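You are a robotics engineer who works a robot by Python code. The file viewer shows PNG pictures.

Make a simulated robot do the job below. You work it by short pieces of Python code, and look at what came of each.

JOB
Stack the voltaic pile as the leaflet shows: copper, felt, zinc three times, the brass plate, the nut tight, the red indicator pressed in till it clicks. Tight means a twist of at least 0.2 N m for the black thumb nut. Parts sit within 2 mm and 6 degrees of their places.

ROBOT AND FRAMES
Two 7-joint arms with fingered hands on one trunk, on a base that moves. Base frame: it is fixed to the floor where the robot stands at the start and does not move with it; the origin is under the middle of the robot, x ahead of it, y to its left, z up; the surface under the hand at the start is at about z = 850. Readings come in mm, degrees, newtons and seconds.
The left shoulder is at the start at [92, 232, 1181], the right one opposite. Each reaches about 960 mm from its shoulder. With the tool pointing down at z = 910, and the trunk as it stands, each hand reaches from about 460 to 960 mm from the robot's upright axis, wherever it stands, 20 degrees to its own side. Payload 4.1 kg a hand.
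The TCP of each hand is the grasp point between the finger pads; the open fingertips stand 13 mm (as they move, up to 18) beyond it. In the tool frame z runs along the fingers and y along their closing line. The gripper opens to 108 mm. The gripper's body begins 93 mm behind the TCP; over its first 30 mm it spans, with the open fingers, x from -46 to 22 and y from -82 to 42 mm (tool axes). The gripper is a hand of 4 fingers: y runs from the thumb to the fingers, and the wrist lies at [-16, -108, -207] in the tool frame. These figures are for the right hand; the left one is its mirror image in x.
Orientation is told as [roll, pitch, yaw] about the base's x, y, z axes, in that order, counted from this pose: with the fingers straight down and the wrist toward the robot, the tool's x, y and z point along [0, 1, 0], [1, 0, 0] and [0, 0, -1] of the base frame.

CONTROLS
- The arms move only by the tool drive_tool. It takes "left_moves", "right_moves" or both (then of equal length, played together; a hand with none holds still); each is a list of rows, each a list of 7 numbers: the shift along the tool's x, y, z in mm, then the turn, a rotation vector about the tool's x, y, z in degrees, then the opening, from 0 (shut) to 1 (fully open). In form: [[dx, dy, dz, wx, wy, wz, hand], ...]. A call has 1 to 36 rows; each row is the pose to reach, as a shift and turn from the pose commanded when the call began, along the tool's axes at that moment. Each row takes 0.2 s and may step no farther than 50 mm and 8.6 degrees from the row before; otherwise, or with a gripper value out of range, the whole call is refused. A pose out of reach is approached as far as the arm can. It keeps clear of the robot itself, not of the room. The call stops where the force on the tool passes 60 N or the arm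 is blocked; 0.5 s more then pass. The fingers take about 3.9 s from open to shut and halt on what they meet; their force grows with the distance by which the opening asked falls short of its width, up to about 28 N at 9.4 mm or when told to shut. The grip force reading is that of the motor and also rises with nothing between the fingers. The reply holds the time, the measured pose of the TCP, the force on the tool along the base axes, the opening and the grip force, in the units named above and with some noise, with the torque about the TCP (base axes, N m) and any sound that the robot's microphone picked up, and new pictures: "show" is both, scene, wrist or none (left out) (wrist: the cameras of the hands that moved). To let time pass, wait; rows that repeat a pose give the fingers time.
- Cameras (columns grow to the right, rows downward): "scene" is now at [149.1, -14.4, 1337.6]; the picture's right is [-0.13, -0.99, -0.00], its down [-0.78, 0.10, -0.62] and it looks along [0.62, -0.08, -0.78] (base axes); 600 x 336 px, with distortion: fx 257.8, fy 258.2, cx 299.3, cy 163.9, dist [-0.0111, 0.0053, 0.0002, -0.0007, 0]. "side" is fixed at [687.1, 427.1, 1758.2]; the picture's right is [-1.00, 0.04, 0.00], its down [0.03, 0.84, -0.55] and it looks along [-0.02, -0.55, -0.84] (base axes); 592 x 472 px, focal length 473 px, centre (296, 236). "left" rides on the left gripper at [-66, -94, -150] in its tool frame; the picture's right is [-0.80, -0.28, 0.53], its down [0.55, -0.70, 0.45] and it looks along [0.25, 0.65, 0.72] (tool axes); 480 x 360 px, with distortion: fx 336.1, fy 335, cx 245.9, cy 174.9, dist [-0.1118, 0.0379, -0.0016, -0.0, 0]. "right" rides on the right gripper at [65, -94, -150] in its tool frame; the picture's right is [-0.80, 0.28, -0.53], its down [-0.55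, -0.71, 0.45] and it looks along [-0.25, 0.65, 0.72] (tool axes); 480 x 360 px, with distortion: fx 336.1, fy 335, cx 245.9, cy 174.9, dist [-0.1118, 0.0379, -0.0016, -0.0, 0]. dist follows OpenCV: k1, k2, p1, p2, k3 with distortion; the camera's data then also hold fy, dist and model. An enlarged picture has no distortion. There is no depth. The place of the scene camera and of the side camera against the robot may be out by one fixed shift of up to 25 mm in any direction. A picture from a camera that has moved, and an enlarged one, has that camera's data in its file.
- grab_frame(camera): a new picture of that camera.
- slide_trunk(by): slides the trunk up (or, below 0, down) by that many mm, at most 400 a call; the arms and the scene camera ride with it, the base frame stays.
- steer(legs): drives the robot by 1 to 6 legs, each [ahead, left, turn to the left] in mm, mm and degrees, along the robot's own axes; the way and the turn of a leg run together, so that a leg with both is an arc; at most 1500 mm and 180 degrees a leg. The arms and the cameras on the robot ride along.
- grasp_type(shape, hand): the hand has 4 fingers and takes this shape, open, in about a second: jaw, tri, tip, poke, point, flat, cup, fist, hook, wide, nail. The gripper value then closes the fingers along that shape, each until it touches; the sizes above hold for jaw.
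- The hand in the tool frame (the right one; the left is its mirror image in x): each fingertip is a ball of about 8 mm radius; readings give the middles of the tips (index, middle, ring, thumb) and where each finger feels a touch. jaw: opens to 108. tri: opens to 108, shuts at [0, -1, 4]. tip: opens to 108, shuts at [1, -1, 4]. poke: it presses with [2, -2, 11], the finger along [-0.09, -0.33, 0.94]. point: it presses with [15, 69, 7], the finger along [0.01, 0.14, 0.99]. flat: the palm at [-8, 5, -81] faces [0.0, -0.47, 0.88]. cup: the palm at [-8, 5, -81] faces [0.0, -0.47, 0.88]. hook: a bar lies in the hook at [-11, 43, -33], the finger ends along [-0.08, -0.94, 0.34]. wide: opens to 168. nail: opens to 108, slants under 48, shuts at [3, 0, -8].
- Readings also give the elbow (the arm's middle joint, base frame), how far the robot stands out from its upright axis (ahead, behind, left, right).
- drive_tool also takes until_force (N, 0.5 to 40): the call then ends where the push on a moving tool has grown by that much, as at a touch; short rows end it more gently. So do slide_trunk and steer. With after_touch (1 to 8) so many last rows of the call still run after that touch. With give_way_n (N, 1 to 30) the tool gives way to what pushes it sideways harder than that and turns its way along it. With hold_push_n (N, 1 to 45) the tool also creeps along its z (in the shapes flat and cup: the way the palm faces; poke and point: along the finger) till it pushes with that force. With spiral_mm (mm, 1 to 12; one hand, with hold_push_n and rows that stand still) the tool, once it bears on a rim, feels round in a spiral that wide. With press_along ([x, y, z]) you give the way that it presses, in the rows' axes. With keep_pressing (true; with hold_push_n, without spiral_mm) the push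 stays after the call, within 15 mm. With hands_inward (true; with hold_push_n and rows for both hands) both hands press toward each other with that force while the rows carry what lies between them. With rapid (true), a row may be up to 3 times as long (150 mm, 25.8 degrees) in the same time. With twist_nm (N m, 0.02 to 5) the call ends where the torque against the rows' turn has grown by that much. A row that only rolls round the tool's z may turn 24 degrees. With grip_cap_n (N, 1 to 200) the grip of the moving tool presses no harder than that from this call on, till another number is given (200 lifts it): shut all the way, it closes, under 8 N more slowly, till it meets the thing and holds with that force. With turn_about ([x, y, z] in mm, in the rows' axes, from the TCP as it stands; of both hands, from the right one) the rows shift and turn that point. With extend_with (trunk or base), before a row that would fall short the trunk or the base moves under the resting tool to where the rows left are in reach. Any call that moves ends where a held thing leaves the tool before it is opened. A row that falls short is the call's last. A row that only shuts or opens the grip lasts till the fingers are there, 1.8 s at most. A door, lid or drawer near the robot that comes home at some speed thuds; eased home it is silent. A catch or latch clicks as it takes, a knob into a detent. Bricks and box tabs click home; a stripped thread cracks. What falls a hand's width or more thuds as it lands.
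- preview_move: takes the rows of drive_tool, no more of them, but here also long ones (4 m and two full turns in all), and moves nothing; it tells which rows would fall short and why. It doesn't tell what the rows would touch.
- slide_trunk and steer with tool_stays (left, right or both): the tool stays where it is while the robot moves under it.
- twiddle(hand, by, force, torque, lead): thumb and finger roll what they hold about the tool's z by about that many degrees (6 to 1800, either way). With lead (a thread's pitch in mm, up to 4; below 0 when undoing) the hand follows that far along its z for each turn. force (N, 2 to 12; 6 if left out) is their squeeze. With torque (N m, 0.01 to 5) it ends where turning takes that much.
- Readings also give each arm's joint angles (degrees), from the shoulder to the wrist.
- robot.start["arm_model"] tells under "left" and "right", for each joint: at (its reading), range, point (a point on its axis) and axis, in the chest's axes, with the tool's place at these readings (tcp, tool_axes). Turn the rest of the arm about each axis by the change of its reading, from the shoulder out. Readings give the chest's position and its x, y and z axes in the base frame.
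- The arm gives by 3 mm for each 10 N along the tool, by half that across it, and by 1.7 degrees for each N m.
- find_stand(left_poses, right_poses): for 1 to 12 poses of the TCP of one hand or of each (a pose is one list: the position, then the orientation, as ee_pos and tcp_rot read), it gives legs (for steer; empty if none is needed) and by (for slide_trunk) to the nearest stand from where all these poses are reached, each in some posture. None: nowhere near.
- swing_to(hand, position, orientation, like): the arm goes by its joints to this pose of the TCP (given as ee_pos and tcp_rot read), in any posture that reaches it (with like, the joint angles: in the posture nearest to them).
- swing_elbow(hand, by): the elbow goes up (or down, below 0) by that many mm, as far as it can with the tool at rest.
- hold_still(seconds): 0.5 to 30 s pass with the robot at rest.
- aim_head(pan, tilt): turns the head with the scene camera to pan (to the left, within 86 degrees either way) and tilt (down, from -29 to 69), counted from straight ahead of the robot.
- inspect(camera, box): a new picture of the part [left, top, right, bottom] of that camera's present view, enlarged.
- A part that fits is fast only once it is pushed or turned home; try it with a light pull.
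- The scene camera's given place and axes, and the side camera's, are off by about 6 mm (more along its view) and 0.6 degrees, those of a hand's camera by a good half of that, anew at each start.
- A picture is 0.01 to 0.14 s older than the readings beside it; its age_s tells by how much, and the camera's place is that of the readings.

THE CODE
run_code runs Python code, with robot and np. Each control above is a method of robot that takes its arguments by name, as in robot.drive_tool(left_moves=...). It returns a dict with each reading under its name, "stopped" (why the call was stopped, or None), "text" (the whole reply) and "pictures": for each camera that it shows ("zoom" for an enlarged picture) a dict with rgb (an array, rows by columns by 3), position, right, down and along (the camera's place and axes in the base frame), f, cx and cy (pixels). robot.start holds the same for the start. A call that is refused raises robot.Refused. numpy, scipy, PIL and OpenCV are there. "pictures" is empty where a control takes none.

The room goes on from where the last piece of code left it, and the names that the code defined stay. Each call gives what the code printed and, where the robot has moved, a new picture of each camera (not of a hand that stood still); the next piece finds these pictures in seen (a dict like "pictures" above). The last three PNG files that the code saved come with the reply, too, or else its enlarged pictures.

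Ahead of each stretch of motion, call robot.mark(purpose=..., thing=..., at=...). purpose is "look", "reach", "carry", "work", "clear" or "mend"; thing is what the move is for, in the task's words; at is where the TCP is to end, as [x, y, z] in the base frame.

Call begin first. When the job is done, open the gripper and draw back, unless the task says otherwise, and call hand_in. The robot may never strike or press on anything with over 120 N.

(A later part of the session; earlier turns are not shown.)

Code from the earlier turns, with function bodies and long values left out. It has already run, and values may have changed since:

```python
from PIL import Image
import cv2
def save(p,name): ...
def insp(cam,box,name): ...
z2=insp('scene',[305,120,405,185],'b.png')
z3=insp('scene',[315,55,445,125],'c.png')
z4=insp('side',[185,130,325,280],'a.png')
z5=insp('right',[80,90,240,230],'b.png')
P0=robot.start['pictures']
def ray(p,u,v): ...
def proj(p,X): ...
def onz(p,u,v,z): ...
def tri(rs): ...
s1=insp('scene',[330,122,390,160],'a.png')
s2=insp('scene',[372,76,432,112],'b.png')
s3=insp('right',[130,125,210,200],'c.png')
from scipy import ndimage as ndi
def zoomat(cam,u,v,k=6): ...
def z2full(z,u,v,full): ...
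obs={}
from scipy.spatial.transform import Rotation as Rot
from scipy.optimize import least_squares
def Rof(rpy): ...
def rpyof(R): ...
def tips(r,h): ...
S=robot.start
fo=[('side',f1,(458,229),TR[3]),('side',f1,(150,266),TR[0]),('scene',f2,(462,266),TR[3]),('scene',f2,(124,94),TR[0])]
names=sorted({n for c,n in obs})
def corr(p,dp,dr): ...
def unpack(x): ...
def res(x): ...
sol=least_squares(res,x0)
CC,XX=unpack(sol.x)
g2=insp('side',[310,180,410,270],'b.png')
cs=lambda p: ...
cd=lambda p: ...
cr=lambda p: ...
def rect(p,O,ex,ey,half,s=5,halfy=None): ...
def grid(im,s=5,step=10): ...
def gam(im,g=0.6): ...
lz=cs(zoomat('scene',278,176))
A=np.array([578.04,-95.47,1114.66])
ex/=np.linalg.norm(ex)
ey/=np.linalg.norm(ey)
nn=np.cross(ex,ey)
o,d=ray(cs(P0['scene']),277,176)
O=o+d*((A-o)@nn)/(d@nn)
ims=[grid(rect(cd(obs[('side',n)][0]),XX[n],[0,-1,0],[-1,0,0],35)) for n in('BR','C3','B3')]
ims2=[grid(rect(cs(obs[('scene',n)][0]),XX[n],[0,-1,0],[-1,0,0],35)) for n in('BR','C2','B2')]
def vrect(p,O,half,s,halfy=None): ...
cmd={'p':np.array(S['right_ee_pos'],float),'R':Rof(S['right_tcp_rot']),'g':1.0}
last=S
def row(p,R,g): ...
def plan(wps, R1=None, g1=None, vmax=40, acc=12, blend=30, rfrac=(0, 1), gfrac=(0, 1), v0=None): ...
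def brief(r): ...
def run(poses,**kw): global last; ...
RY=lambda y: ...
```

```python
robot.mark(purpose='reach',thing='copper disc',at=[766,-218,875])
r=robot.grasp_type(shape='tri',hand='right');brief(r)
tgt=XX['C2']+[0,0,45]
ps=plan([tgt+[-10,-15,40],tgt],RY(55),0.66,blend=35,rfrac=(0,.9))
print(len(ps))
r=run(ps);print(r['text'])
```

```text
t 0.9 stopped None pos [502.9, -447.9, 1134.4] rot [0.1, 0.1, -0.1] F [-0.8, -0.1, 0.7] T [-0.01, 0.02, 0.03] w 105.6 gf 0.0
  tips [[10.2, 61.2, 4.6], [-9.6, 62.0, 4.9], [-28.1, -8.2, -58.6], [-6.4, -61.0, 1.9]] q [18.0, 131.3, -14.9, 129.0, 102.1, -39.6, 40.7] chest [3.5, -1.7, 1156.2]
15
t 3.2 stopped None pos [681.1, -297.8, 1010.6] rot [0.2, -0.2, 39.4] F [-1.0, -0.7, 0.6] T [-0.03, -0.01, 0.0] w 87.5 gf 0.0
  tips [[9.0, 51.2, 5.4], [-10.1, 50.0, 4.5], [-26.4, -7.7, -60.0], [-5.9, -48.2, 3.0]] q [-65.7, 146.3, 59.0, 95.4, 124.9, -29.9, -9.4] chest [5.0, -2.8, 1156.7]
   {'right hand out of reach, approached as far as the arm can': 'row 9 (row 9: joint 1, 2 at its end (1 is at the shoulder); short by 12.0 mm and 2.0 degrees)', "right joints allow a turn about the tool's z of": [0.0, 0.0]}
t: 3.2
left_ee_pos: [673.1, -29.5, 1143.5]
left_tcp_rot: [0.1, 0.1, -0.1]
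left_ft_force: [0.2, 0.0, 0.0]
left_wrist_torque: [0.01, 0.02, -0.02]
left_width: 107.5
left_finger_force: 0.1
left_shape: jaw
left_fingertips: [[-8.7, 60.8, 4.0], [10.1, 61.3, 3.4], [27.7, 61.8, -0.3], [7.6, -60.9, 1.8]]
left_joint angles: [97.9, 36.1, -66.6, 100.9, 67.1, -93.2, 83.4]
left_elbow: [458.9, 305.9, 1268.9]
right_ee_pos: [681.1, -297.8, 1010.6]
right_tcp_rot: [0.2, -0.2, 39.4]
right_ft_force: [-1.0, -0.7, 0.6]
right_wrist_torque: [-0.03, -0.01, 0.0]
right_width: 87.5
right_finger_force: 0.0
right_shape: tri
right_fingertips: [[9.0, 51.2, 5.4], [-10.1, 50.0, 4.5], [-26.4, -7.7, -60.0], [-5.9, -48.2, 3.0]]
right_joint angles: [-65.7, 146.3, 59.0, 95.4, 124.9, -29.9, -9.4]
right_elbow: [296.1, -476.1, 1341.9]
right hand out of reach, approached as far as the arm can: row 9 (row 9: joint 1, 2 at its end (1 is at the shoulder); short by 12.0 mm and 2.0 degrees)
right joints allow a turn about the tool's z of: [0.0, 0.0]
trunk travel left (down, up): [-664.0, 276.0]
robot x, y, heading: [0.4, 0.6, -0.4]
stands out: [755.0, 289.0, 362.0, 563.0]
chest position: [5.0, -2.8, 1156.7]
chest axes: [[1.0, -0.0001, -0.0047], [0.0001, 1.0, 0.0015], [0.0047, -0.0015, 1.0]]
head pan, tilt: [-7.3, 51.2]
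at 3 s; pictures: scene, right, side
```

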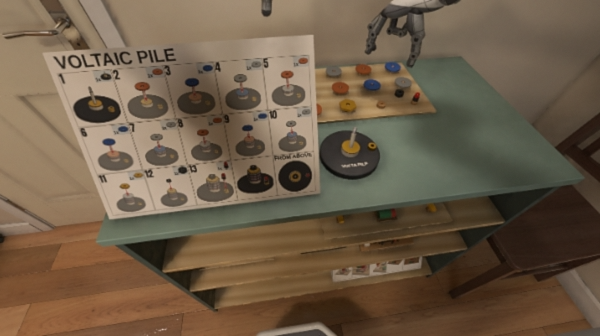

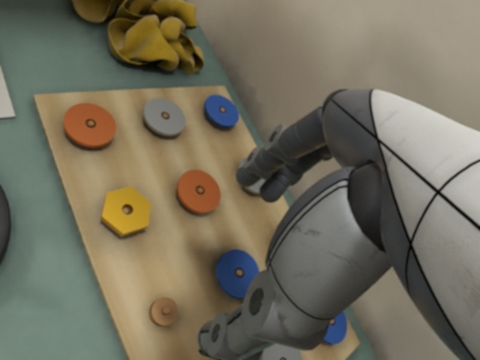

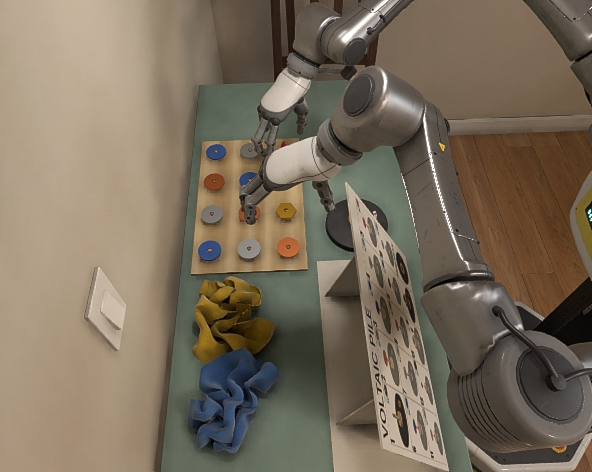

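```python
def sync(r=None):
    r=r or last
    cmd.update(p=np.array(r['right_ee_pos'],float),R=Rof(r['right_tcp_rot']))
sync();cmd['g']=.8
AM=S['arm_model']['right']
def fk(q,r=None,AM=AM):
    r=r or last
    M=np.eye(3);t=np.zeros(3);pts=[]
    for i in range(7):
        p=np.array(AM['point'][i]);a=np.array(AM['axis'][i]);a=a/np.linalg.norm(a)
        pts.append(M@p+t)
        Ri=Rot.from_rotvec(a*np.radians(q[i]-AM['at'][i])).as_matrix()
        t=M@(p-Ri@p)+t;M=M@Ri
    C=np.array(r['chest axes']).T;c=np.array(r['chest position'])
    return C@(M@np.array(AM['tcp'])+t)+c,C@M@np.array(AM['tool_axes']).T,np.array(pts)@C.T+c
q0=np.array(last['right_joint angles']);p,R,pts=fk(q0);print(p,rpyof(R),pts)
lo,hi=np.array(AM['range']).T
def ik(p,R,qi,ez=None):
    def f(q):
        a,B,pts=fk(q)
        return np.r_[a-p,np.degrees(Rot.from_matrix(B@R.T).as_rotvec())*3,(pts[3,2]-ez)*.05 if ez else 0,(q-qi)*.001]
    s=least_squares(f,np.clip(qi,lo+1,hi-1),bounds=(lo,hi));return s.x,np.linalg.norm(s.fun[:6])
for ez in(1340,1280,1220,1160):
    print('ez',ez)
    for nm,p,y in [('here',cmd['p'],39.4),('C2',XX['C2']+[0,0,45],55),('C3',XX['C3'],55),('B3',XX['B3'],55),('B1',XX['B1'],20),('rod',np.array([525,-184,960]),55),('rod',np.array([525,-184,885]),55)]:
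        q,e=ik(p,RY(y),np.array([90,60,-60,90,90,-50,40.]),ez);print(nm,q.round(0),round(e,1),fk(q)[2][3].round(0))
print(robot.preview_move(right_moves=[row(XX['C2']+[0,0,45],RY(55),.7)])['text'])
```

```text
[ 677.05 -297.55 1012.72] [ 0.02 -0.33 39.41] [[  70.89 -166.61 1156.94]
 [  51.11 -236.45 1169.22]
 [ 117.16 -312.78 1223.93]
 [ 297.23 -476.39 1340.75]
 [ 397.94 -441.06 1313.34]
 [ 602.87 -379.52 1219.03]
 [ 628.58 -358.4  1175.3 ]]
ez 1340
here [ 111.   74. -117.  105.  111.  -29.    1.] 0.0 [ 312. -505. 1340.]
C2 [ 105.   46. -126.   70.  164.  -32.  -54.] 0.2 [ 433. -366. 1300.]
C3 [ 114.   39. -145.  103.   95.    9.   25.] 0.0 [ 432. -317. 1340.]
B3 [  92.   22. -115.   30.  159.  -46.  -52.] 1.6 [ 477. -239. 1181.]
B1 [  90.   42. -126.   36.  161.  -35.  -36.] 1.2 [ 450. -372. 1197.]
rod [ 112.   77. -128.  136.   63.  -19.   39.] 0.0 [ 296. -517. 1340.]
rod [ 108.   68. -142.  118.  -28.   -1.  123.] 0.1 [ 344. -485. 1323.]
ez 1280
here [ 92.  78. -93. 106.  99. -40.   7.] 0.0 [ 308. -535. 1280.]
C2 [ 100.   50. -115.   74.  146.  -32.  -42.] 0.0 [ 426. -396. 1280.]
C3 [ 100.   51. -122.  103.   85.  -11.   22.] 0.0 [ 423. -402. 1280.]
B3 [  92.   22. -114.   29.  158.  -47.  -52.] 1.0 [ 477. -239. 1179.]
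B1 [  89.   42. -126.   35.  160.  -36.  -35.] 0.7 [ 450. -372. 1196.]
rod [  93.   81. -102.  137.   71.  -32.   30.] 0.0 [ 290. -547. 1280.]
rod [  97.   74. -125.  131.   38.  -18.   54.] 0.0 [ 324. -523. 1280.]
ez 1220
here [ 75.  76. -68. 106.  92. -51.   8.] 0.0 [ 309. -549. 1220.]
C2 [ 87.  55. -92.  79. 117. -40. -25.] 0.0 [ 413. -441. 1220.]
C3 [  88.   55. -102.  103.   81.  -26.   17.] 0.0 [ 412. -443. 1220.]
B3 [  91.   22. -113.   29.  156.  -47.  -52.] 0.5 [ 477. -239. 1177.]
B1 [  89.   42. -125.   35.  160.  -36.  -35.] 0.2 [ 450. -373. 1194.]
rod [ 73.  80. -77. 137.  74. -43.  25.] 0.0 [ 286. -563. 1220.]
rod [ 78.  77. -99. 134.  54. -31.  36.] 0.0 [ 306. -551. 1220.]
ez 1160
here [ 61.  71. -48. 106.  86. -62.   8.] 0.0 [ 314. -549. 1160.]
C2 [ 75.  54. -71.  80. 101. -50. -19.] 0.0 [ 406. -456. 1160.]
C3 [ 75.  55. -84. 103.  78. -38.  13.] 0.0 [ 402. -462. 1160.]
B3 [ 86.  27. -90.  37. 127. -48. -41.] 0.0 [ 474. -273. 1160.]
B1 [ 78.  49. -88.  46. 113. -40. -15.] 0.0 [ 426. -425. 1160.]
rod [ 58.  76. -56. 136.  75. -54.  22.] 0.0 [ 285. -568. 1160.]
rod [ 61.  76. -75. 134.  61. -42.  27.] 0.0 [ 292. -563. 1160.]
right hand would fall short: row 1 (row 1: joint 1, 2 at its end (1 is at the shoulder); short by 150.0 mm and 16.0 degrees; another posture of the arm reaches the last pose; with extend_with the robot looks for a place from which the rows are in reach)
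right fingertips at the last pose, as now bent (base frame): [[786.0, -170.0, 910.0], [800.0, -184.0, 912.0], [781.0, -240.0, 976.0], [740.0, -261.0, 913.0]]
at 3 s; pictures: scene, side
```

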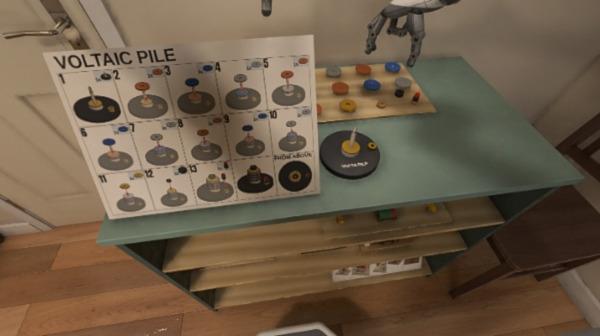

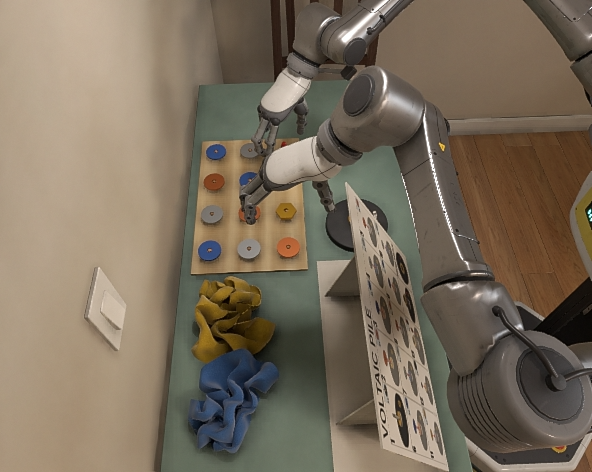

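```python
for pe,y in [(np.array([740,-250,1005.]),55),(np.array([700,-290,1010.]),45)]:
  for ez in (1220,1160):
    qe,e=ik(pe,RY(y),np.array([80,60,-70,90,90,-50,0.]),ez);print(pe,qe,e)
    for t in np.linspace(0,1,7):
        p,R,pts=fk(q0+(qe-q0)*t);print('   ',p.round(0),rpyof(R).round(0),'elbow',pts[3].round(0),'wrist',pts[5].round(0))
# wall
print('table far edge',onz(cd(P0['side']),198,85,850),onz(cd(P0['side']),162,470,850))
```

```text
[ 740. -250. 1005.] [ 81.81  63.41 -72.52  86.6  107.71 -54.51 -18.3 ] 2.333086211738861e-05
    [ 677. -298. 1013.] [ 0. -0. 39.] elbow [ 297. -476. 1341.] wrist [ 603. -380. 1219.]
    [ 656. -490. 1127.] [-10.  -5.  25.] elbow [ 195. -526. 1376.] wrist [ 534. -525. 1323.]
    [ 598. -620. 1146.] [ -8. -11.  14.] elbow [ 118. -575. 1337.] wrist [ 455. -642. 1329.]
    [ 585. -648. 1078.] [  1. -13.  11.] elbow [ 108. -610. 1256.] wrist [ 440. -695. 1256.]
    [ 637. -565. 1002.] [  9. -12.  18.] elbow [ 171. -612. 1185.] wrist [ 512. -656. 1178.]
    [ 704. -409.  977.] [ 9. -9. 35.] elbow [ 279. -571. 1167.] wrist [ 619. -528. 1160.]
    [ 740. -250. 1005.] [-0.  0. 55.] elbow [ 377. -488. 1220.] wrist [ 691. -348. 1212.]
[ 740. -250. 1005.] [ 70.15  59.18 -52.65  86.81  96.23 -65.37 -15.52] 1.7294412687053954e-05
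    [ 677. -298. 1013.] [ 0. -0. 39.] elbow [ 297. -476. 1341.] wrist [ 603. -380. 1219.]
    [ 656. -487. 1128.] [-11.  -4.  26.] elbow [ 195. -529. 1371.] wrist [ 535. -521. 1325.]
    [ 596. -617. 1151.] [-10.  -9.  16.] elbow [ 118. -579. 1330.] wrist [ 457. -637. 1338.]
    [ 577. -654. 1087.] [ -2. -11.  12.] elbow [ 104. -613. 1244.] wrist [ 437. -694. 1271.]
    [ 624. -584. 1009.] [  6. -10.  18.] elbow [ 163. -615. 1163.] wrist [ 502. -665. 1192.]
    [ 696. -431.  978.] [ 8. -7. 34.] elbow [ 271. -573. 1128.] wrist [ 611. -542. 1166.]
    [ 740. -250. 1005.] [-0. -0. 55.] elbow [ 381. -488. 1160.] wrist [ 691. -348. 1212.]
[ 700. -290. 1010.] [ 76.97  72.89 -69.38  99.78  98.25 -52.08  -2.13] 5.579783775322813e-06
    [ 677. -298. 1013.] [ 0. -0. 39.] elbow [ 297. -476. 1341.] wrist [ 603. -380. 1219.]
    [ 655. -467. 1116.] [-10.  -3.  27.] elbow [ 202. -520. 1380.] wrist [ 539. -503. 1316.]
    [ 602. -584. 1144.] [-10.  -8.  16.] elbow [ 126. -565. 1353.] wrist [ 467. -604. 1334.]
    [ 580. -618. 1096.] [ -2. -10.  11.] elbow [ 103. -601. 1286.] wrist [ 443. -654. 1282.]
    [ 613. -559. 1030.] [ 5. -9. 16.] elbow [ 145. -614. 1218.] wrist [ 488. -631. 1215.]
    [ 666. -432.  998.] [ 7. -6. 29.] elbow [ 234. -593. 1189.] wrist [ 572. -530. 1189.]
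    [ 700. -290. 1010.] [-0.  0. 45.] elbow [ 329. -534. 1220.] wrist [ 635. -378. 1217.]
[ 700. -290. 1010.] [ 63.97  67.97 -49.24  99.5   90.28 -63.12  -1.2 ] 8.250155586737591e-06
    [ 677. -298. 1013.] [ 0. -0. 39.] elbow [ 297. -476. 1341.] wrist [ 603. -380. 1219.]
    [ 654. -464. 1115.] [-10.  -3.  27.] elbow [ 203. -524. 1374.] wrist [ 541. -500. 1316.]
    [ 600. -580. 1144.] [-10.  -6.  17.] elbow [ 127. -570. 1344.] wrist [ 469. -599. 1337.]
    [ 574. -620. 1100.] [-4. -8. 13.] elbow [ 102. -605. 1272.] wrist [ 442. -652. 1290.]
    [ 602. -571. 1034.] [ 3. -7. 16.] elbow [ 141. -617. 1195.] wrist [ 483. -635. 1225.]
    [ 658. -447.  999.] [ 6. -5. 28.] elbow [ 229. -595. 1150.] wrist [ 566. -539. 1193.]
    [ 700. -290. 1010.] [ 0. -0. 45.] elbow [ 334. -534. 1160.] wrist [ 635. -378. 1217.]
table far edge [ 922.51 -689.23  850.  ] [908.09 304.92 850.  ]
at 3 s; pictures: none, as the robot has not moved
```

```python
pe=np.array([758,-228,975.])
qe,e=ik(pe,RY(55),np.array([80,60,-70,90,90,-50,0.]),1190);print(qe)
robot.mark(purpose='reach',thing='copper disc',at=list(pe))
try:
    r=robot.swing_to(hand='right',position=list(pe),orientation=[0,0,55],like=list(qe));last=r;brief(r);sync()
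except robot.Refused as e: print('refused',e)
```

```text
[ 78.05  58.07 -69.14  82.94 102.92 -54.74 -17.59]
t 8.7 stopped None pos [757.9, -227.5, 974.5] rot [0.2, -0.3, 55.0] F [0.4, -0.1, -0.5] T [0.02, -0.04, 0.01] w 86.8 gf 0.2
  tips [[8.6, 51.2, 5.1], [-10.1, 50.0, 4.5], [-26.4, -7.7, -60.0], [-5.6, -50.2, 2.9]] q [77.8, 58.9, -68.3, 84.5, 102.4, -54.9, -16.5] chest [4.5, -1.7, 1155.0]
at 9 s; pictures: scene, right, side
```

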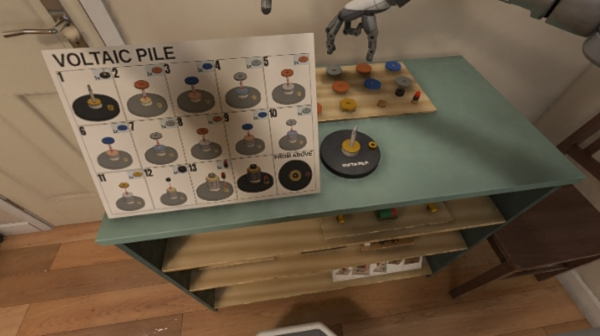

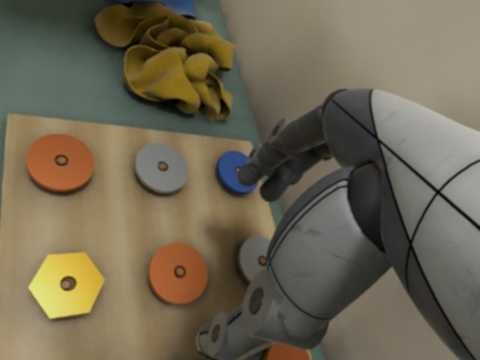

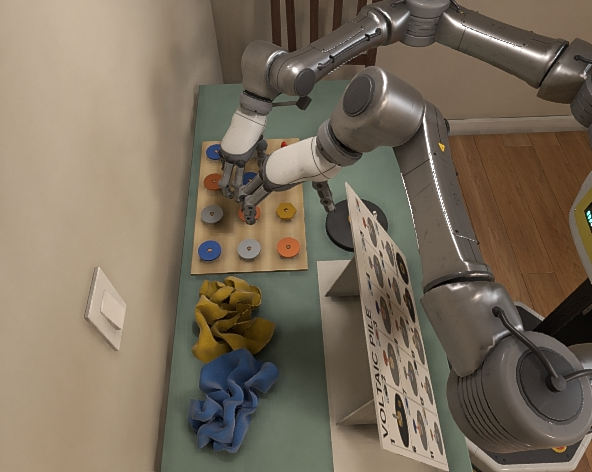

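```python
def camR(p): return np.stack([p['right'],p['down'],p['along']],1)
def hc(p,h=None):
    h=HC if h is None else h
    M=camR(p);return corr(p,M@h[:3],M@h[3:])
HC=np.r_[camR(P0['right']).T@CC['right'][0],camR(P0['right']).T@CC['right'][1]]
def full(): return robot.grab_frame(camera='right')['pictures']['right']
def hz(X,k=4,f=None):
    f=f or full();u,v=proj(hc(f),X)[0];return zoomat('right',u,v,k)
def circfit(z,X,rad,span=1.5,s=10,search=5,ex=(0,-1,0),ey=(-1,0,0),angs=None):
    # fit a circle edge of about radius rad in the plane through X; z is a corrected picture
    half=int(rad+search+3);im=rect(z,X,ex,ey,half,s);g=cv2.GaussianBlur(im.astype(np.float32),(0,0),1.5)
    an=np.radians(np.arange(0,360,5) if angs is None else angs);ca,sa=np.cos(an),np.sin(an)
    def samp(x,y): return cv2.remap(g,(x*s+half*s).astype(np.float32),(y*s+half*s).astype(np.float32),cv2.INTER_LINEAR)
    gx,gy=[a.reshape(-1,1) for a in np.meshgrid(np.arange(-search,search+.01,.2),np.arange(-search,search+.01,.2))]
    sc=np.sqrt(np.linalg.norm(samp(gx+(rad+.3)*ca,gy+(rad+.3)*sa)-samp(gx+(rad-.3)*ca,gy+(rad-.3)*sa),axis=2)).mean(1)
    i=sc.argmax();c=np.array([gx[i,0],gy[i,0],rad])
    for it in range(2):
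        rr=c[2]+np.arange(-span,span+.01,.05)*(1 if it==0 else .4)
        pr=samp(c[0]+ca[:,None]*rr,c[1]+sa[:,None]*rr);pr=ndi.gaussian_filter1d(pr,2 if it==0 else 5,axis=1,order=1,mode='nearest');e=rr[np.linalg.norm(pr,axis=2).argmax(1)]
        px,py=c[0]+ca*e,c[1]+sa*e
        so=least_squares(lambda c:np.hypot(px-c[0],py-c[1])-c[2],c,loss='cauchy',f_scale=.1);c=so.x
    t=gam(im);
    for a,b in zip(c[0]+c[2]*ca,c[1]+c[2]*sa): cv2.circle(t,(int(round((a+half)*s)),int(round((b+half)*s))),1,(0,255,0),-1)
    return np.array(X,float)+c[0]*np.array(ex)+c[1]*np.array(ey),c[2],float(np.median(abs(so.fun))),cv2.resize(t,(260,260),interpolation=cv2.INTER_AREA)
hobs=[]  # (view id,name,picture,uv)
for (c,n),(z,uv) in obs.items():
    if c=='right': hobs.append((0,n,z,np.array(uv)))
def addholes(vid,ns):
    f=full();ts=[]
    for n in ns:
        z=hz(XX[n],5,f);X,rad,e,t=circfit(hc(z),XX[n],5.1,span=.6);ts.append(t)
        print(n,X-XX[n],round(rad,2),round(e,3));hobs.append((vid,n,z,proj(hc(z),X)[0]))
    Image.fromarray(np.hstack(ts)).save('a.png')
addholes(1,['C3','Z3','C2','BR'])
def res2(x,wp=1):
    C,X=unpack(x);r=[];h=x[18:24];n0=27+3*len(names)
    for (c,n),(z,uv) in obs.items():
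        if c=='right': continue
        q=corr(z,*C[c]);d=(X[n]-q['position'])@q['along']
        r+=list((proj(q,X[n])[0]-uv)*d/z['f']/0.3)
    for vid,n,z,uv in hobs:
        e=x[n0+6*vid:n0+6*vid+6]
        q=corr(hc(z,h),e[:3],e[3:]);d=(X[n]-q['position'])@q['along']
        r+=list((proj(q,X[n])[0]-uv)*d/z['f']/0.25)
    for c,z,uv,T in fo:
        q=corr(z,*C[c]);d=(T-q['position'])@q['along']
        r+=list((proj(q,T)[0]-uv)*d/z['f']/3)
    for i in range(4):
        k=1 if i<2 else .6
        r+=list(x[6*i:6*i+3]/(4*k))+list(x[6*i+3:6*i+6]/(.4*k))
    r+=list(x[24:27]/12)
    e=x[n0:].reshape(-1,6);r+=list((e/np.array([.2,.2,.2,.05,.05,.05])).ravel())
    zs=np.array([X[n][2] for n in names if n!='BR']);r+=list((zs-zs.mean())/.1)
    return np.array(r)
xb=sol.x.copy();xb[18:24]=HC
def bundle():
    global xb,CC,XX,HC
    nv=max(v for v,*_ in hobs)+1;n0=27+3*len(names)
    xb=np.r_[xb,np.zeros(n0+6*nv-len(xb))]
    so=least_squares(res2,xb);xb=so.x;CC,XX=unpack(xb);HC=xb[18:24]
    sd=np.sqrt(np.diag(np.linalg.inv(so.jac.T@so.jac)))
    print('cost',so.cost,len(so.fun),'HC',HC,sd[18:24]);print(xb[n0:].reshape(-1,6))
    for i,n in enumerate(names): print(n,XX[n],sd[27+3*i:30+3*i])
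bundle()
print([ (o[2]['position'],o[2]['along']) for o in hobs[-4:]])
g1=insp('right',[210,120,330,210],'b.png');t=gam(g1['rgb']).copy()
for T in tips(last,'right')[:2]:
    u,v=proj(hc(g1),T)[0];cv2.circle(t,(int(u),int(v)),int(8*g1['f']/np.linalg.norm(T-g1['position'])),(0,255,0),1)
Image.fromarray(t).save('b.png')
```

```text
C3 [-1.53  1.11  0.  ] 5.18 0.018
Z3 [-1.71  0.82  0.  ] 5.16 0.018
C2 [-1.73  0.75  0.  ] 5.17 0.016
BR [-1.5   0.62  0.  ] 5.17 0.003
cost 5.21465106912515 122 HC [ 1.55 -0.14 -0.89  0.34 -0.08 -0.16] [1.25 1.39 1.17 0.12 0.13 0.11]
[[-0.    0.02  0.01  0.01 -0.01  0.02]
 [ 0.02 -0.01 -0.   -0.01 -0.01 -0.01]]
B1 [ 852.19 -410.42  870.17] [1.88 1.52 2.  ]
B2 [ 766.26 -314.42  870.18] [1.52 1.18 1.99]
B3 [ 849.61 -120.52  870.17] [1.8  1.12 2.  ]
BR [ 681.94 -219.13  873.58] [1.2  0.91 1.99]
C1 [ 851.33 -313.53  870.16] [1.82 1.29 2.  ]
C2 [ 765.33 -218.51  870.18] [1.49 1.02 2.  ]
C3 [ 679.36 -122.34  870.19] [1.16 0.92 1.99]
Z1 [ 850.43 -217.54  870.17] [1.79 1.15 2.  ]
Z2 [ 767.15 -411.36  870.18] [1.57 1.42 1.99]
Z3 [ 764.47 -121.45  870.17] [1.48 1.   1.99]
[(array([ 650.6, -266.8, 1123.8]), array([ 0.58,  0.39, -0.72])), (array([ 650.6, -266.8, 1123.8]), array([ 0.58,  0.39, -0.72])), (array([ 650.6, -266.8, 1123.8]), array([ 0.58,  0.39, -0.72])), (array([ 650.6, -266.8, 1123.8]), array([ 0.58,  0.39, -0.72]))]
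at 9 s; pictures: a.png, b.png
```

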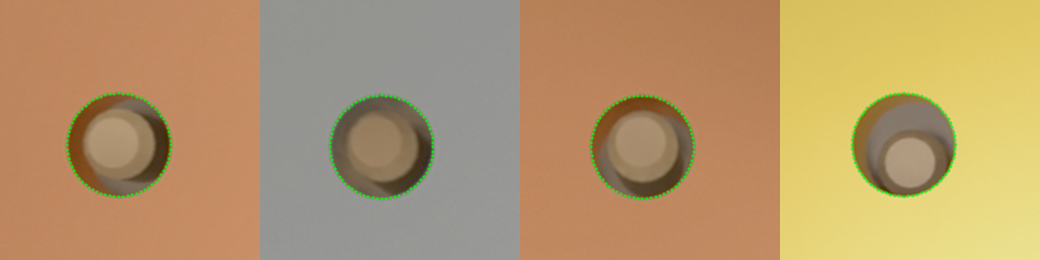

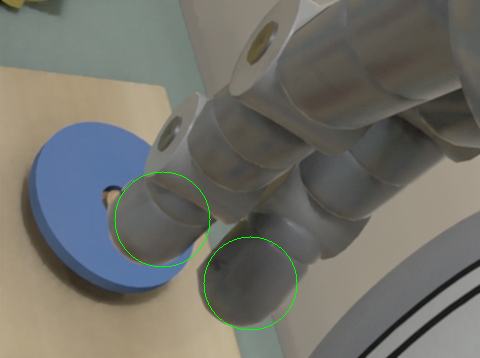

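```python
def run(poses,**kw):
    global last
    r=robot.drive_tool(right_moves=[row(*q) for q in poses],**kw);last=r
    if r['stopped'] or 'out of reach' in r['text'] or any(k in kw for k in('hold_push_n','give_way_n')):
        sync(r);cmd['g']=poses[-1][2]
    else: cmd.update(p=np.array(poses[-1][0],float),R=poses[-1][1],g=poses[-1][2])
    brief(r);return r
def ok(poses):
    t=robot.preview_move(right_moves=[row(*q) for q in poses])['text']
    if not t.startswith('every row'): print(t)
    return t.startswith('every row')
cmd.update(p=pe.copy(),R=RY(55))
GC=np.array([-1.2,0.5,4.3])
gp=XX['C2']-[0,0,2.0]-RY(55)@GC
robot.mark(purpose='reach',thing='copper disc',at=list(gp))
ps=plan([gp+[0,0,45],gp],RY(55),0.62,vmax=25,acc=7,gfrac=(0,.7));print(len(ps))
if ok(ps): run(ps)
addholes(2,['C2'])
g1=insp('right',[140,150,340,330],'b.png')
g2=insp('scene',[310,55,380,105],'c.png')
```

```text
8
t 10.8 stopped None pos [763.6, -217.4, 873.0] rot [0.2, -0.2, 55.0] F [0.1, -0.6, -1.2] T [0.02, 0.01, 0.04] w 66.5 gf 0.1
  tips [[9.1, 41.6, 4.2], [-10.1, 40.6, 4.4], [-26.4, -7.7, -60.0], [-3.6, -41.5, 3.4]] q [70.4, 53.6, -70.7, 81.2, 97.5, -47.3, -18.8] chest [6.5, -1.6, 1158.4]
   {"right joints allow a turn about the tool's z of": [170.0, -50.0]}
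C2 [-1.4  -1.43  0.  ] 5.16 0.002
at 11 s; pictures: scene, right, side, a.png, b.png, c.png
```

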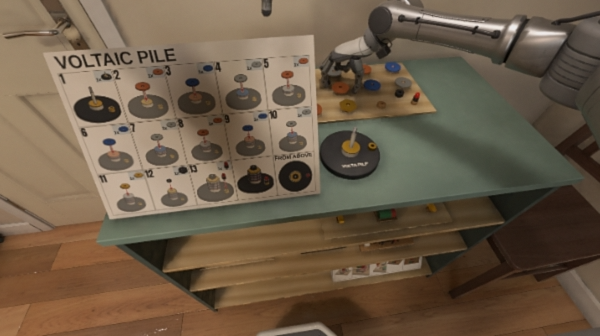

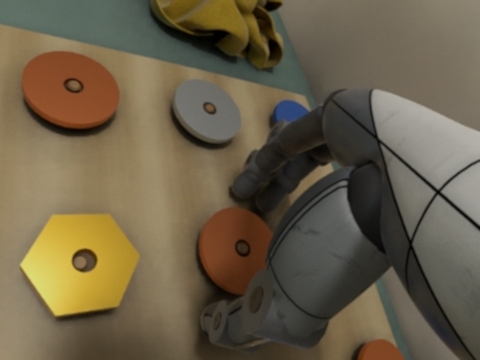

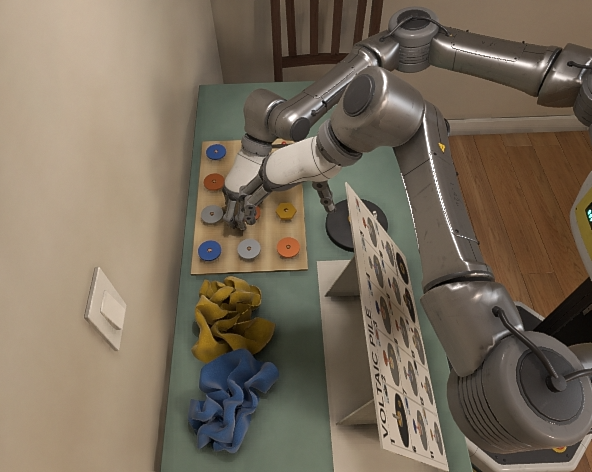

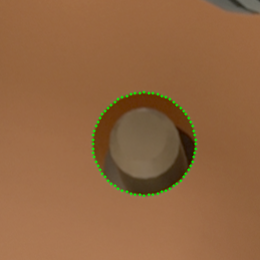

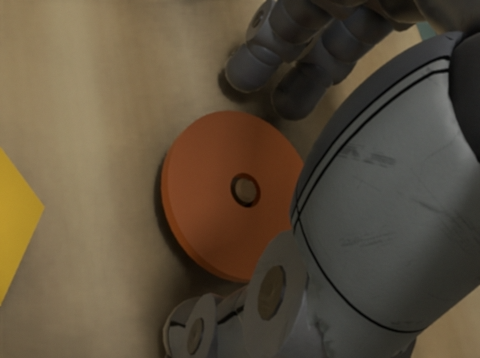

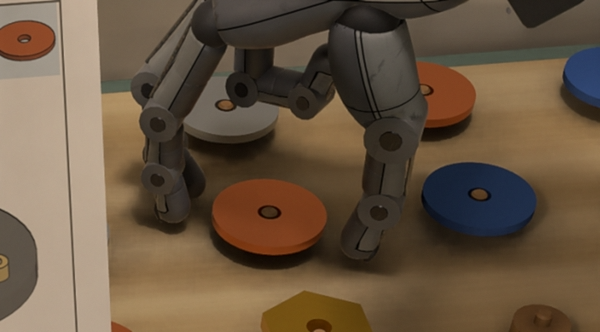

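```python
addholes(2,['C3','Z3','BR'])
bundle()
def intool(X,r=None):
    r=r or last
    return Rof(r['right_tcp_rot']).T@(np.array(X)-np.array(r['right_ee_pos']))
print('C2 top in tool',intool(XX['C2']))
def drawtips(z,t=None,idx=(0,1,3)):
    t=gam(z['rgb']).copy() if t is None else t
    for T in tips(last,'right')[list(idx)]:
        d=T-z['position'];d/=np.linalg.norm(d);a=np.cross(d,[0,0,1]);a/=np.linalg.norm(a);b=np.cross(d,a)
        an=np.radians(np.arange(0,360,12))
        for u,v in proj(z,T+8*(np.cos(an)[:,None]*a+np.sin(an)[:,None]*b)): cv2.circle(t,(int(round(u)),int(round(v))),1,(0,255,0),-1)
    return t
def drawc(t,z,X,rad,col=(0,255,255)):
    an=np.radians(np.arange(0,360,10))
    for u,v in proj(z,np.array(X)+rad*np.stack([np.cos(an),np.sin(an),0*an],1)): cv2.circle(t,(int(round(u)),int(round(v))),1,col,-1)
    return t
z=cs(zoomat('scene',341,88,10));Image.fromarray(drawc(drawtips(z),z,XX['C2'],25)).save('a.png')
z=hc(g1);Image.fromarray(drawc(drawtips(z),z,XX['C2'],25)).save('b.png')
z=corr(zoomat('left',450,170,3),*CC['left']);Image.fromarray(drawc(drawtips(z),z,XX['C2'],25)).save('c.png')
```

```text
C3 [-0.87 -1.85  0.  ] 5.16 0.018
Z3 [-1.43 -1.95  0.  ] 5.14 0.016
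BR [-0.92 -1.49  0.  ] 5.15 0.004
cost 10.68400834195541 136 HC [ 2.73 -0.85 -0.45  0.2  -0.17 -0.18] [1.07 1.29 1.15 0.11 0.11 0.11]
[[-0.    0.    0.04  0.01 -0.03  0.02]
 [-0.11 -0.21 -0.11 -0.07  0.04 -0.01]
 [ 0.13  0.21  0.09  0.04 -0.03  0.  ]]
B1 [ 852.79 -411.19  869.26] [1.5  1.34 1.61]
B2 [ 766.92 -315.04  869.27] [1.23 1.09 1.61]
B3 [ 850.35 -120.89  869.25] [1.44 1.1  1.61]
BR [ 682.46 -219.57  872.76] [1.03 0.89 1.62]
C1 [ 851.97 -314.18  869.24] [1.44 1.21 1.62]
C2 [ 766.05 -218.99  869.27] [1.19 0.99 1.61]
C3 [ 679.87 -122.52  869.29] [0.99 0.9  1.61]
Z1 [ 851.13 -218.05  869.26] [1.42 1.12 1.62]
Z2 [ 767.73 -412.12  869.28] [1.29 1.23 1.61]
Z3 [ 765.14 -121.74  869.27] [1.2  0.97 1.61]
C2 top in tool [-2.94  0.09  3.72]
at 11 s; pictures: a.png, b.png, c.png
```

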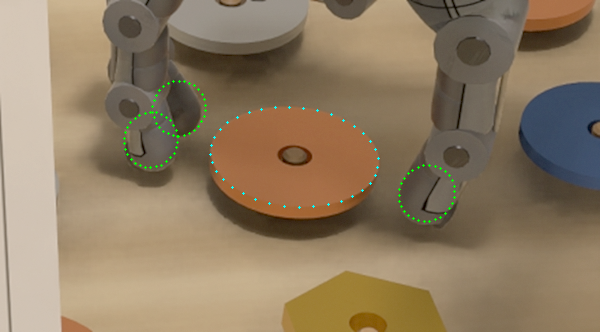

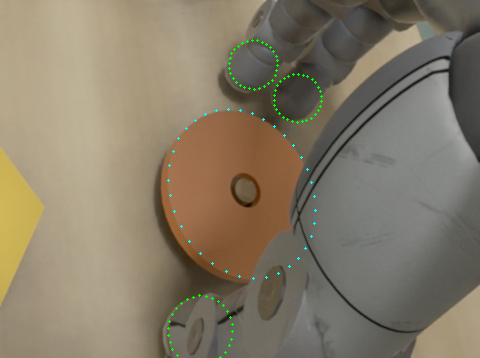

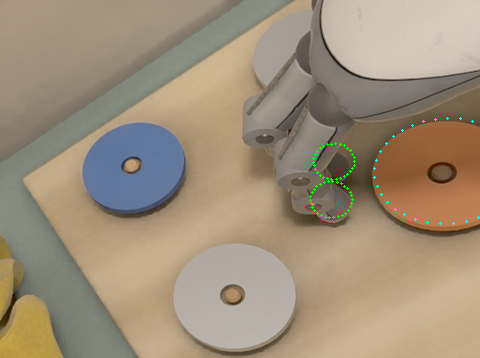

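```python
gp=cmd['p']+cmd['R']@np.array([-1.0,0,0.7])
r=run([(gp,cmd['R'],.56),(gp,cmd['R'],0.3)],grip_cap_n=8);print(r['text'])
z=cs(zoomat('scene',341,88,10));Image.fromarray(drawc(drawtips(z),z,XX['C2'],25)).save('a.png')
z=hc(hz(XX['C2'],2.5));Image.fromarray(drawc(drawtips(z),z,XX['C2'],25)).save('b.png')
```

```text
t 12.2 stopped None pos [765.5, -218.9, 872.3] rot [0.2, -0.3, 55.0] F [0.4, 0.4, 0.7] T [-0.01, 0.03, 0.02] w 42.9 gf 8.0
  tips [[9.2, 27.6, 5.4], [-10.2, 28.9, 4.0], [-26.5, -7.6, -65.1], [-1.8, -30.8, 2.2]] q [70.4, 53.5, -70.6, 80.7, 97.7, -47.4, -19.2] chest [6.5, -1.6, 1158.4]
   {'right_touch': [[7.7, 22.6, 4.2], [-7.5, 23.5, 4.0], None, [-1.2, -23.6, 2.9]], "right joints allow a turn about the tool's z of": [170.0, -50.0]}
t: 12.2
left_ee_pos: [673.5, -28.7, 1145.1]
left_tcp_rot: [0.1, 0.1, 0.0]
left_ft_force: [-0.1, -0.1, -0.2]
left_wrist_torque: [0.0, -0.04, -0.01]
left_width: 107.5
left_finger_force: 0.1
left_shape: jaw
left_fingertips: [[-8.7, 60.8, 4.0], [10.1, 61.3, 3.4], [27.7, 61.8, -0.3], [7.6, -60.9, 1.8]]
left_joint angles: [97.9, 36.1, -66.6, 100.9, 67.1, -93.2, 83.4]
left_elbow: [457.4, 304.2, 1270.9]
right_ee_pos: [765.5, -218.9, 872.3]
right_tcp_rot: [0.2, -0.3, 55.0]
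right_ft_force: [0.4, 0.4, 0.7]
right_wrist_torque: [-0.01, 0.03, 0.02]
right_width: 42.9
right_finger_force: 8.0
right_shape: tri
right_fingertips: [[9.2, 27.6, 5.4], [-10.2, 28.9, 4.0], [-26.5, -7.6, -65.1], [-1.8, -30.8, 2.2]]
right_touch: [[7.7, 22.6, 4.2], [-7.5, 23.5, 4.0], -, [-1.2, -23.6, 2.9]]
right_joint angles: [70.4, 53.5, -70.6, 80.7, 97.7, -47.4, -19.2]
right_elbow: [400.6, -457.6, 1136.8]
right joints allow a turn about the tool's z of: [170.0, -50.0]
trunk travel left (down, up): [-664.0, 276.0]
robot x, y, heading: [0.4, 0.6, -0.4]
stands out: [826.0, 289.0, 363.0, 531.0]
chest position: [6.5, -1.6, 1158.4]
chest axes: [[1.0, 0.0, -0.0051], [0.0, 1.0, 0.001], [0.0051, -0.001, 1.0]]
head pan, tilt: [-7.3, 51.2]
at 12 s; pictures: scene, right, side, a.png, b.png
```

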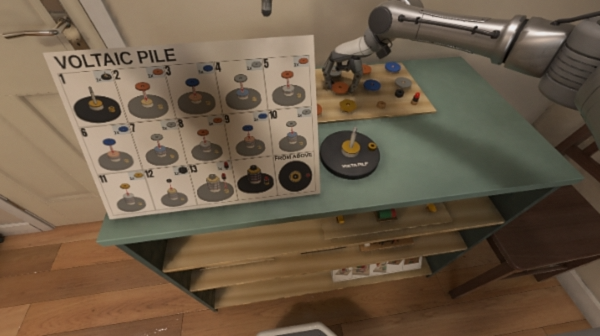

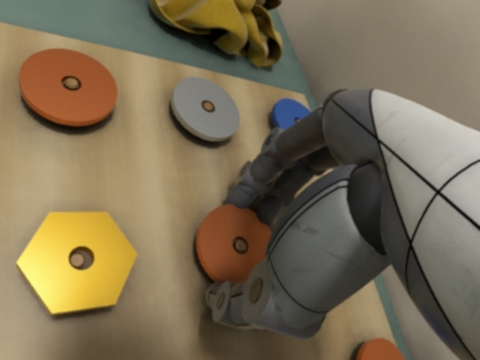

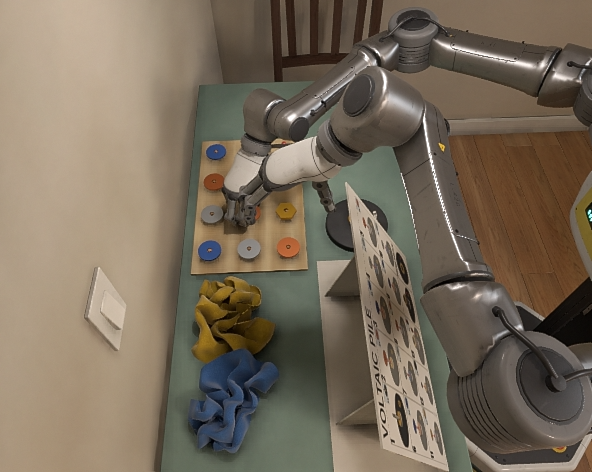

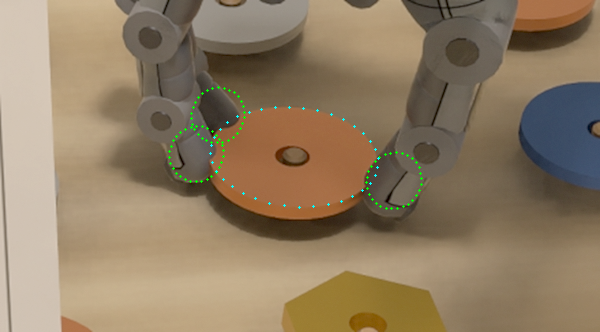

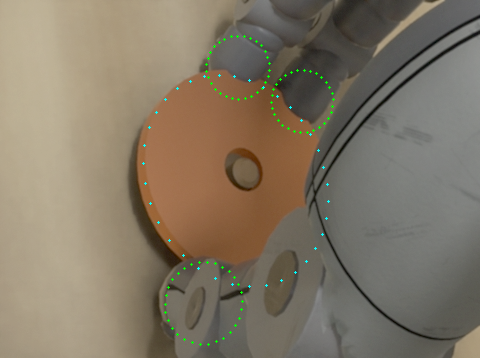

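```python
ROD=np.array([524.5,-184.8,939.5])
tp=np.array([553,-188.5,968.])
robot.mark(purpose='carry',thing='copper disc',at=[524,-185,888])
ps=plan([cmd['p']+[0,0,50],tp+[70,-10,2],tp],blend=[32,40],acc=9);print(len(ps))
if ok(ps): run(ps)
zr=hz(ROD-[0,0,20],2.5);save(zr,'a.png')
zs=zoomat('scene',352,125,5);save(zs,'b.png')
def totool(x,r=None):
    r=r or last
    return np.array(r['right_ee_pos'])+Rof(r['right_tcp_rot'])@np.array(x,float)
zd=hz(totool([0,0,3]),2.8);save(zd,'c.png')
```

```text
12
t 15.1 stopped None pos [553.4, -188.5, 967.8] rot [0.1, -0.3, 55.0] F [-0.4, -0.5, -1.2] T [0.03, 0.05, -0.02] w 41.5 gf 7.9
  tips [[9.2, 27.6, 5.4], [-10.2, 28.9, 4.0], [-27.0, -3.9, -70.6], [-1.8, -30.8, 2.2]] q [71.0, 78.3, -70.8, 132.2, 78.8, -45.9, 19.9] chest [4.5, -1.9, 1156.9]
   {'right_touch': [[8.4, 22.8, 4.6], [-8.2, 24.1, 4.5], None, [-1.3, -24.3, 2.9]], "right joints allow a turn about the tool's z of": [130.0, -200.0]}
at 15 s; pictures: scene, right, side, a.png, b.png, c.png
```

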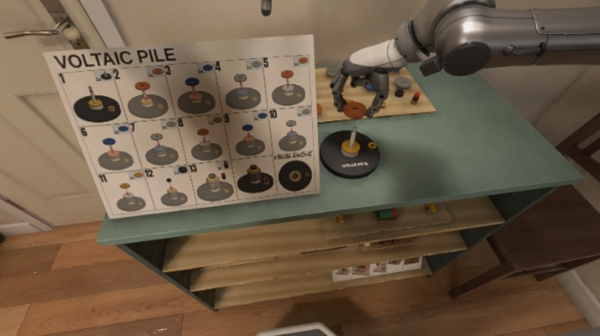

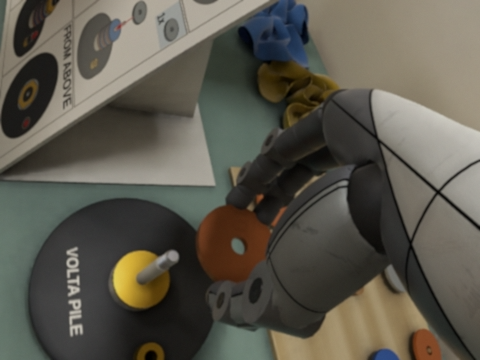

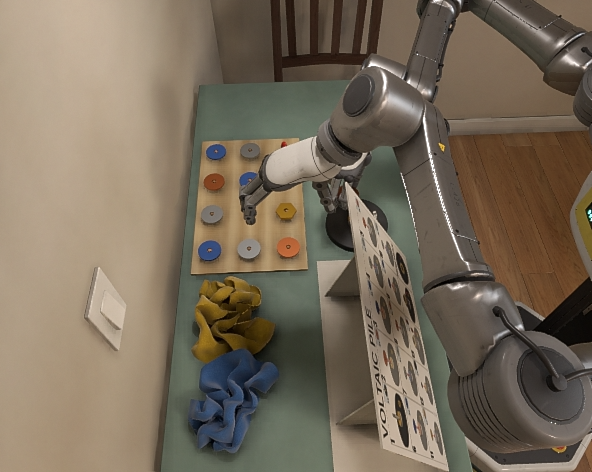

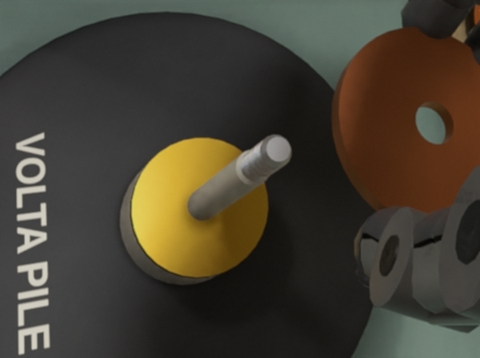

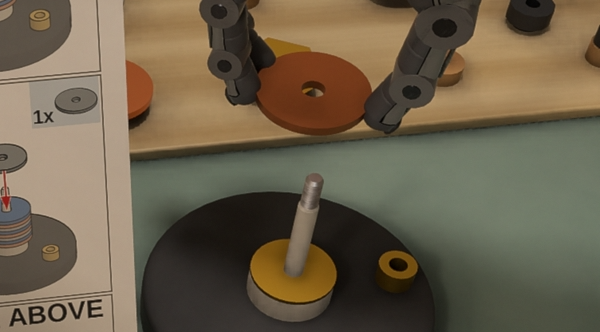

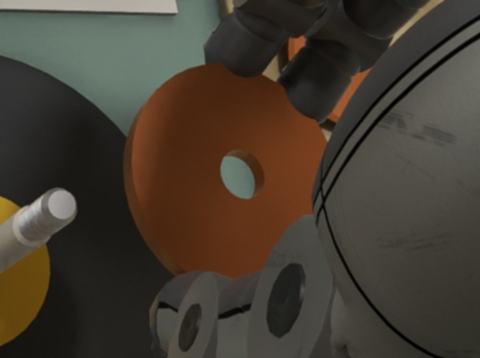

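```python
def sz(X,k=8):
    f=robot.grab_frame(camera='scene')['pictures']['scene'];u,v=proj(cs(f),X)[0];return zoomat('scene',u,v,k)
def stereo(X,rad,kh=4,ks=8,span=.6,search=4,angs=(None,None),pr=True):
    zh=hc(hz(X,kh));zs=cs(sz(X,ks))
    for it in range(2):
        a,ra,ea,ta=circfit(zh,X,rad,span=span,search=search,angs=angs[0]);b,rb,eb,tb=circfit(zs,X,rad,span=span,search=search,angs=angs[1])
        X,e=tri([ray(zh,*proj(zh,a)[0]),ray(zs,*proj(zs,b)[0])]);search=1.6
    if pr: print('X',X,'hand-scene',(a-b)[:2],'r',round(ra,2),round(rb,2),'e',round(ea,3),round(eb,3))
    return X,np.vstack([ta,tb]),(zh,proj(zh,a)[0],zs,proj(zs,b)[0])
RT,t1,oRT=stereo(ROD,3,6,12,span=.4)
PD,t2,oPD=stereo(np.array([524.5,-184.8,880]),20,4,8)
SK,t3,oSK=stereo(np.array([526.5,-237.8,874]),4.3,5,12)
DH,t4,oDH=stereo(totool([0,0,3]),5.15)
print(intool(DH))
Image.fromarray(np.hstack([t1,t2,t3,t4])).save('a.png')
Image.fromarray(np.hstack([grid(gam(rect(z,DH,[0,-1,0],[-1,0,0],32,8)),8,5) for z in(hc(zd),cs(zs))])).save('b.png')
```

```text
X [ 524.62 -185.    939.71] hand-scene [0.7  0.36] r 3.03 2.99 e 0.006 0.004
X [ 524.56 -184.9   880.36] hand-scene [0.41 0.29] r 20.03 20.1 e 0.019 0.017
X [ 524.73 -236.92  876.29] hand-scene [0.53 0.5 ] r 4.38 4.5 e 0.053 0.006
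X [ 554.17 -188.11  964.  ] hand-scene [0.47 0.14] r 5.24 5.3 e 0.03 0.033
[-0.41  0.74  3.8 ]
at 15 s; pictures: a.png, b.png
```

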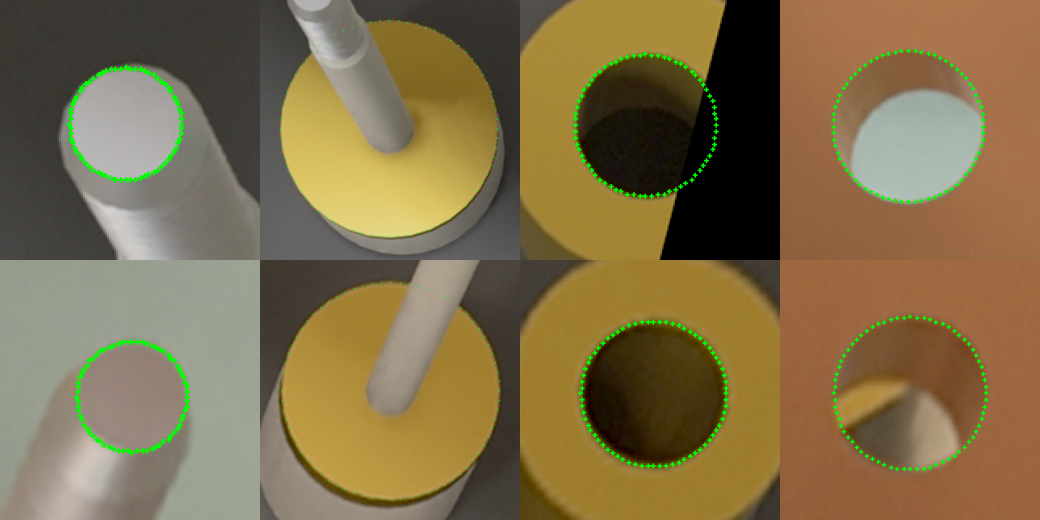

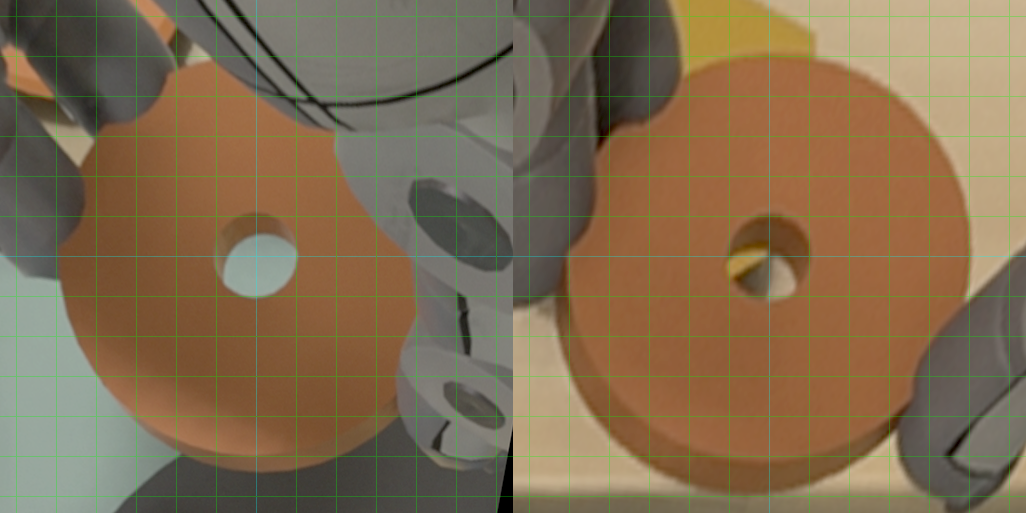

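```python
ROD=RT.copy();HT=intool(DH)
tp=cmd['p']+(ROD+[0,0,6.5]-DH)
ps=plan([tp+[0,0,15],tp],blend=12,vmax=14,acc=5);print(len(ps))
run(ps)
DH,t4,oDH=stereo(totool(HT),5.15,search=2)
print(intool(DH),'err',DH-ROD)
Image.fromarray(t4).save('a.png')
save(sz(ROD,7),'b.png');save(hz(ROD,3),'c.png')
```

```text
6
t 16.8 stopped None pos [523.9, -185.9, 951.0] rot [0.2, -0.3, 55.0] F [-0.6, -0.4, -1.0] T [-0.03, 0.01, -0.01] w 41.5 gf 7.8
  tips [[9.2, 27.6, 5.4], [-10.2, 28.9, 4.0], [-27.0, -3.9, -70.6], [-1.8, -30.8, 2.2]] q [67.5, 80.0, -71.1, 137.5, 72.4, -45.0, 24.7] chest [4.3, -1.9, 1156.9]
   {'right_touch': [[7.4, 23.0, 4.8], [-7.3, 23.7, 3.8], None, [-0.7, -23.1, 3.0]], "right joints allow a turn about the tool's z of": [130.0, -210.0]}
X [ 524.25 -186.62  947.6 ] hand-scene [0.56 0.16] r 5.24 5.31 e 0.024 0.035
[-0.71 -0.4   3.4 ] err [-0.36 -1.62  7.89]
at 17 s; pictures: scene, right, side, a.png, b.png, c.png
```

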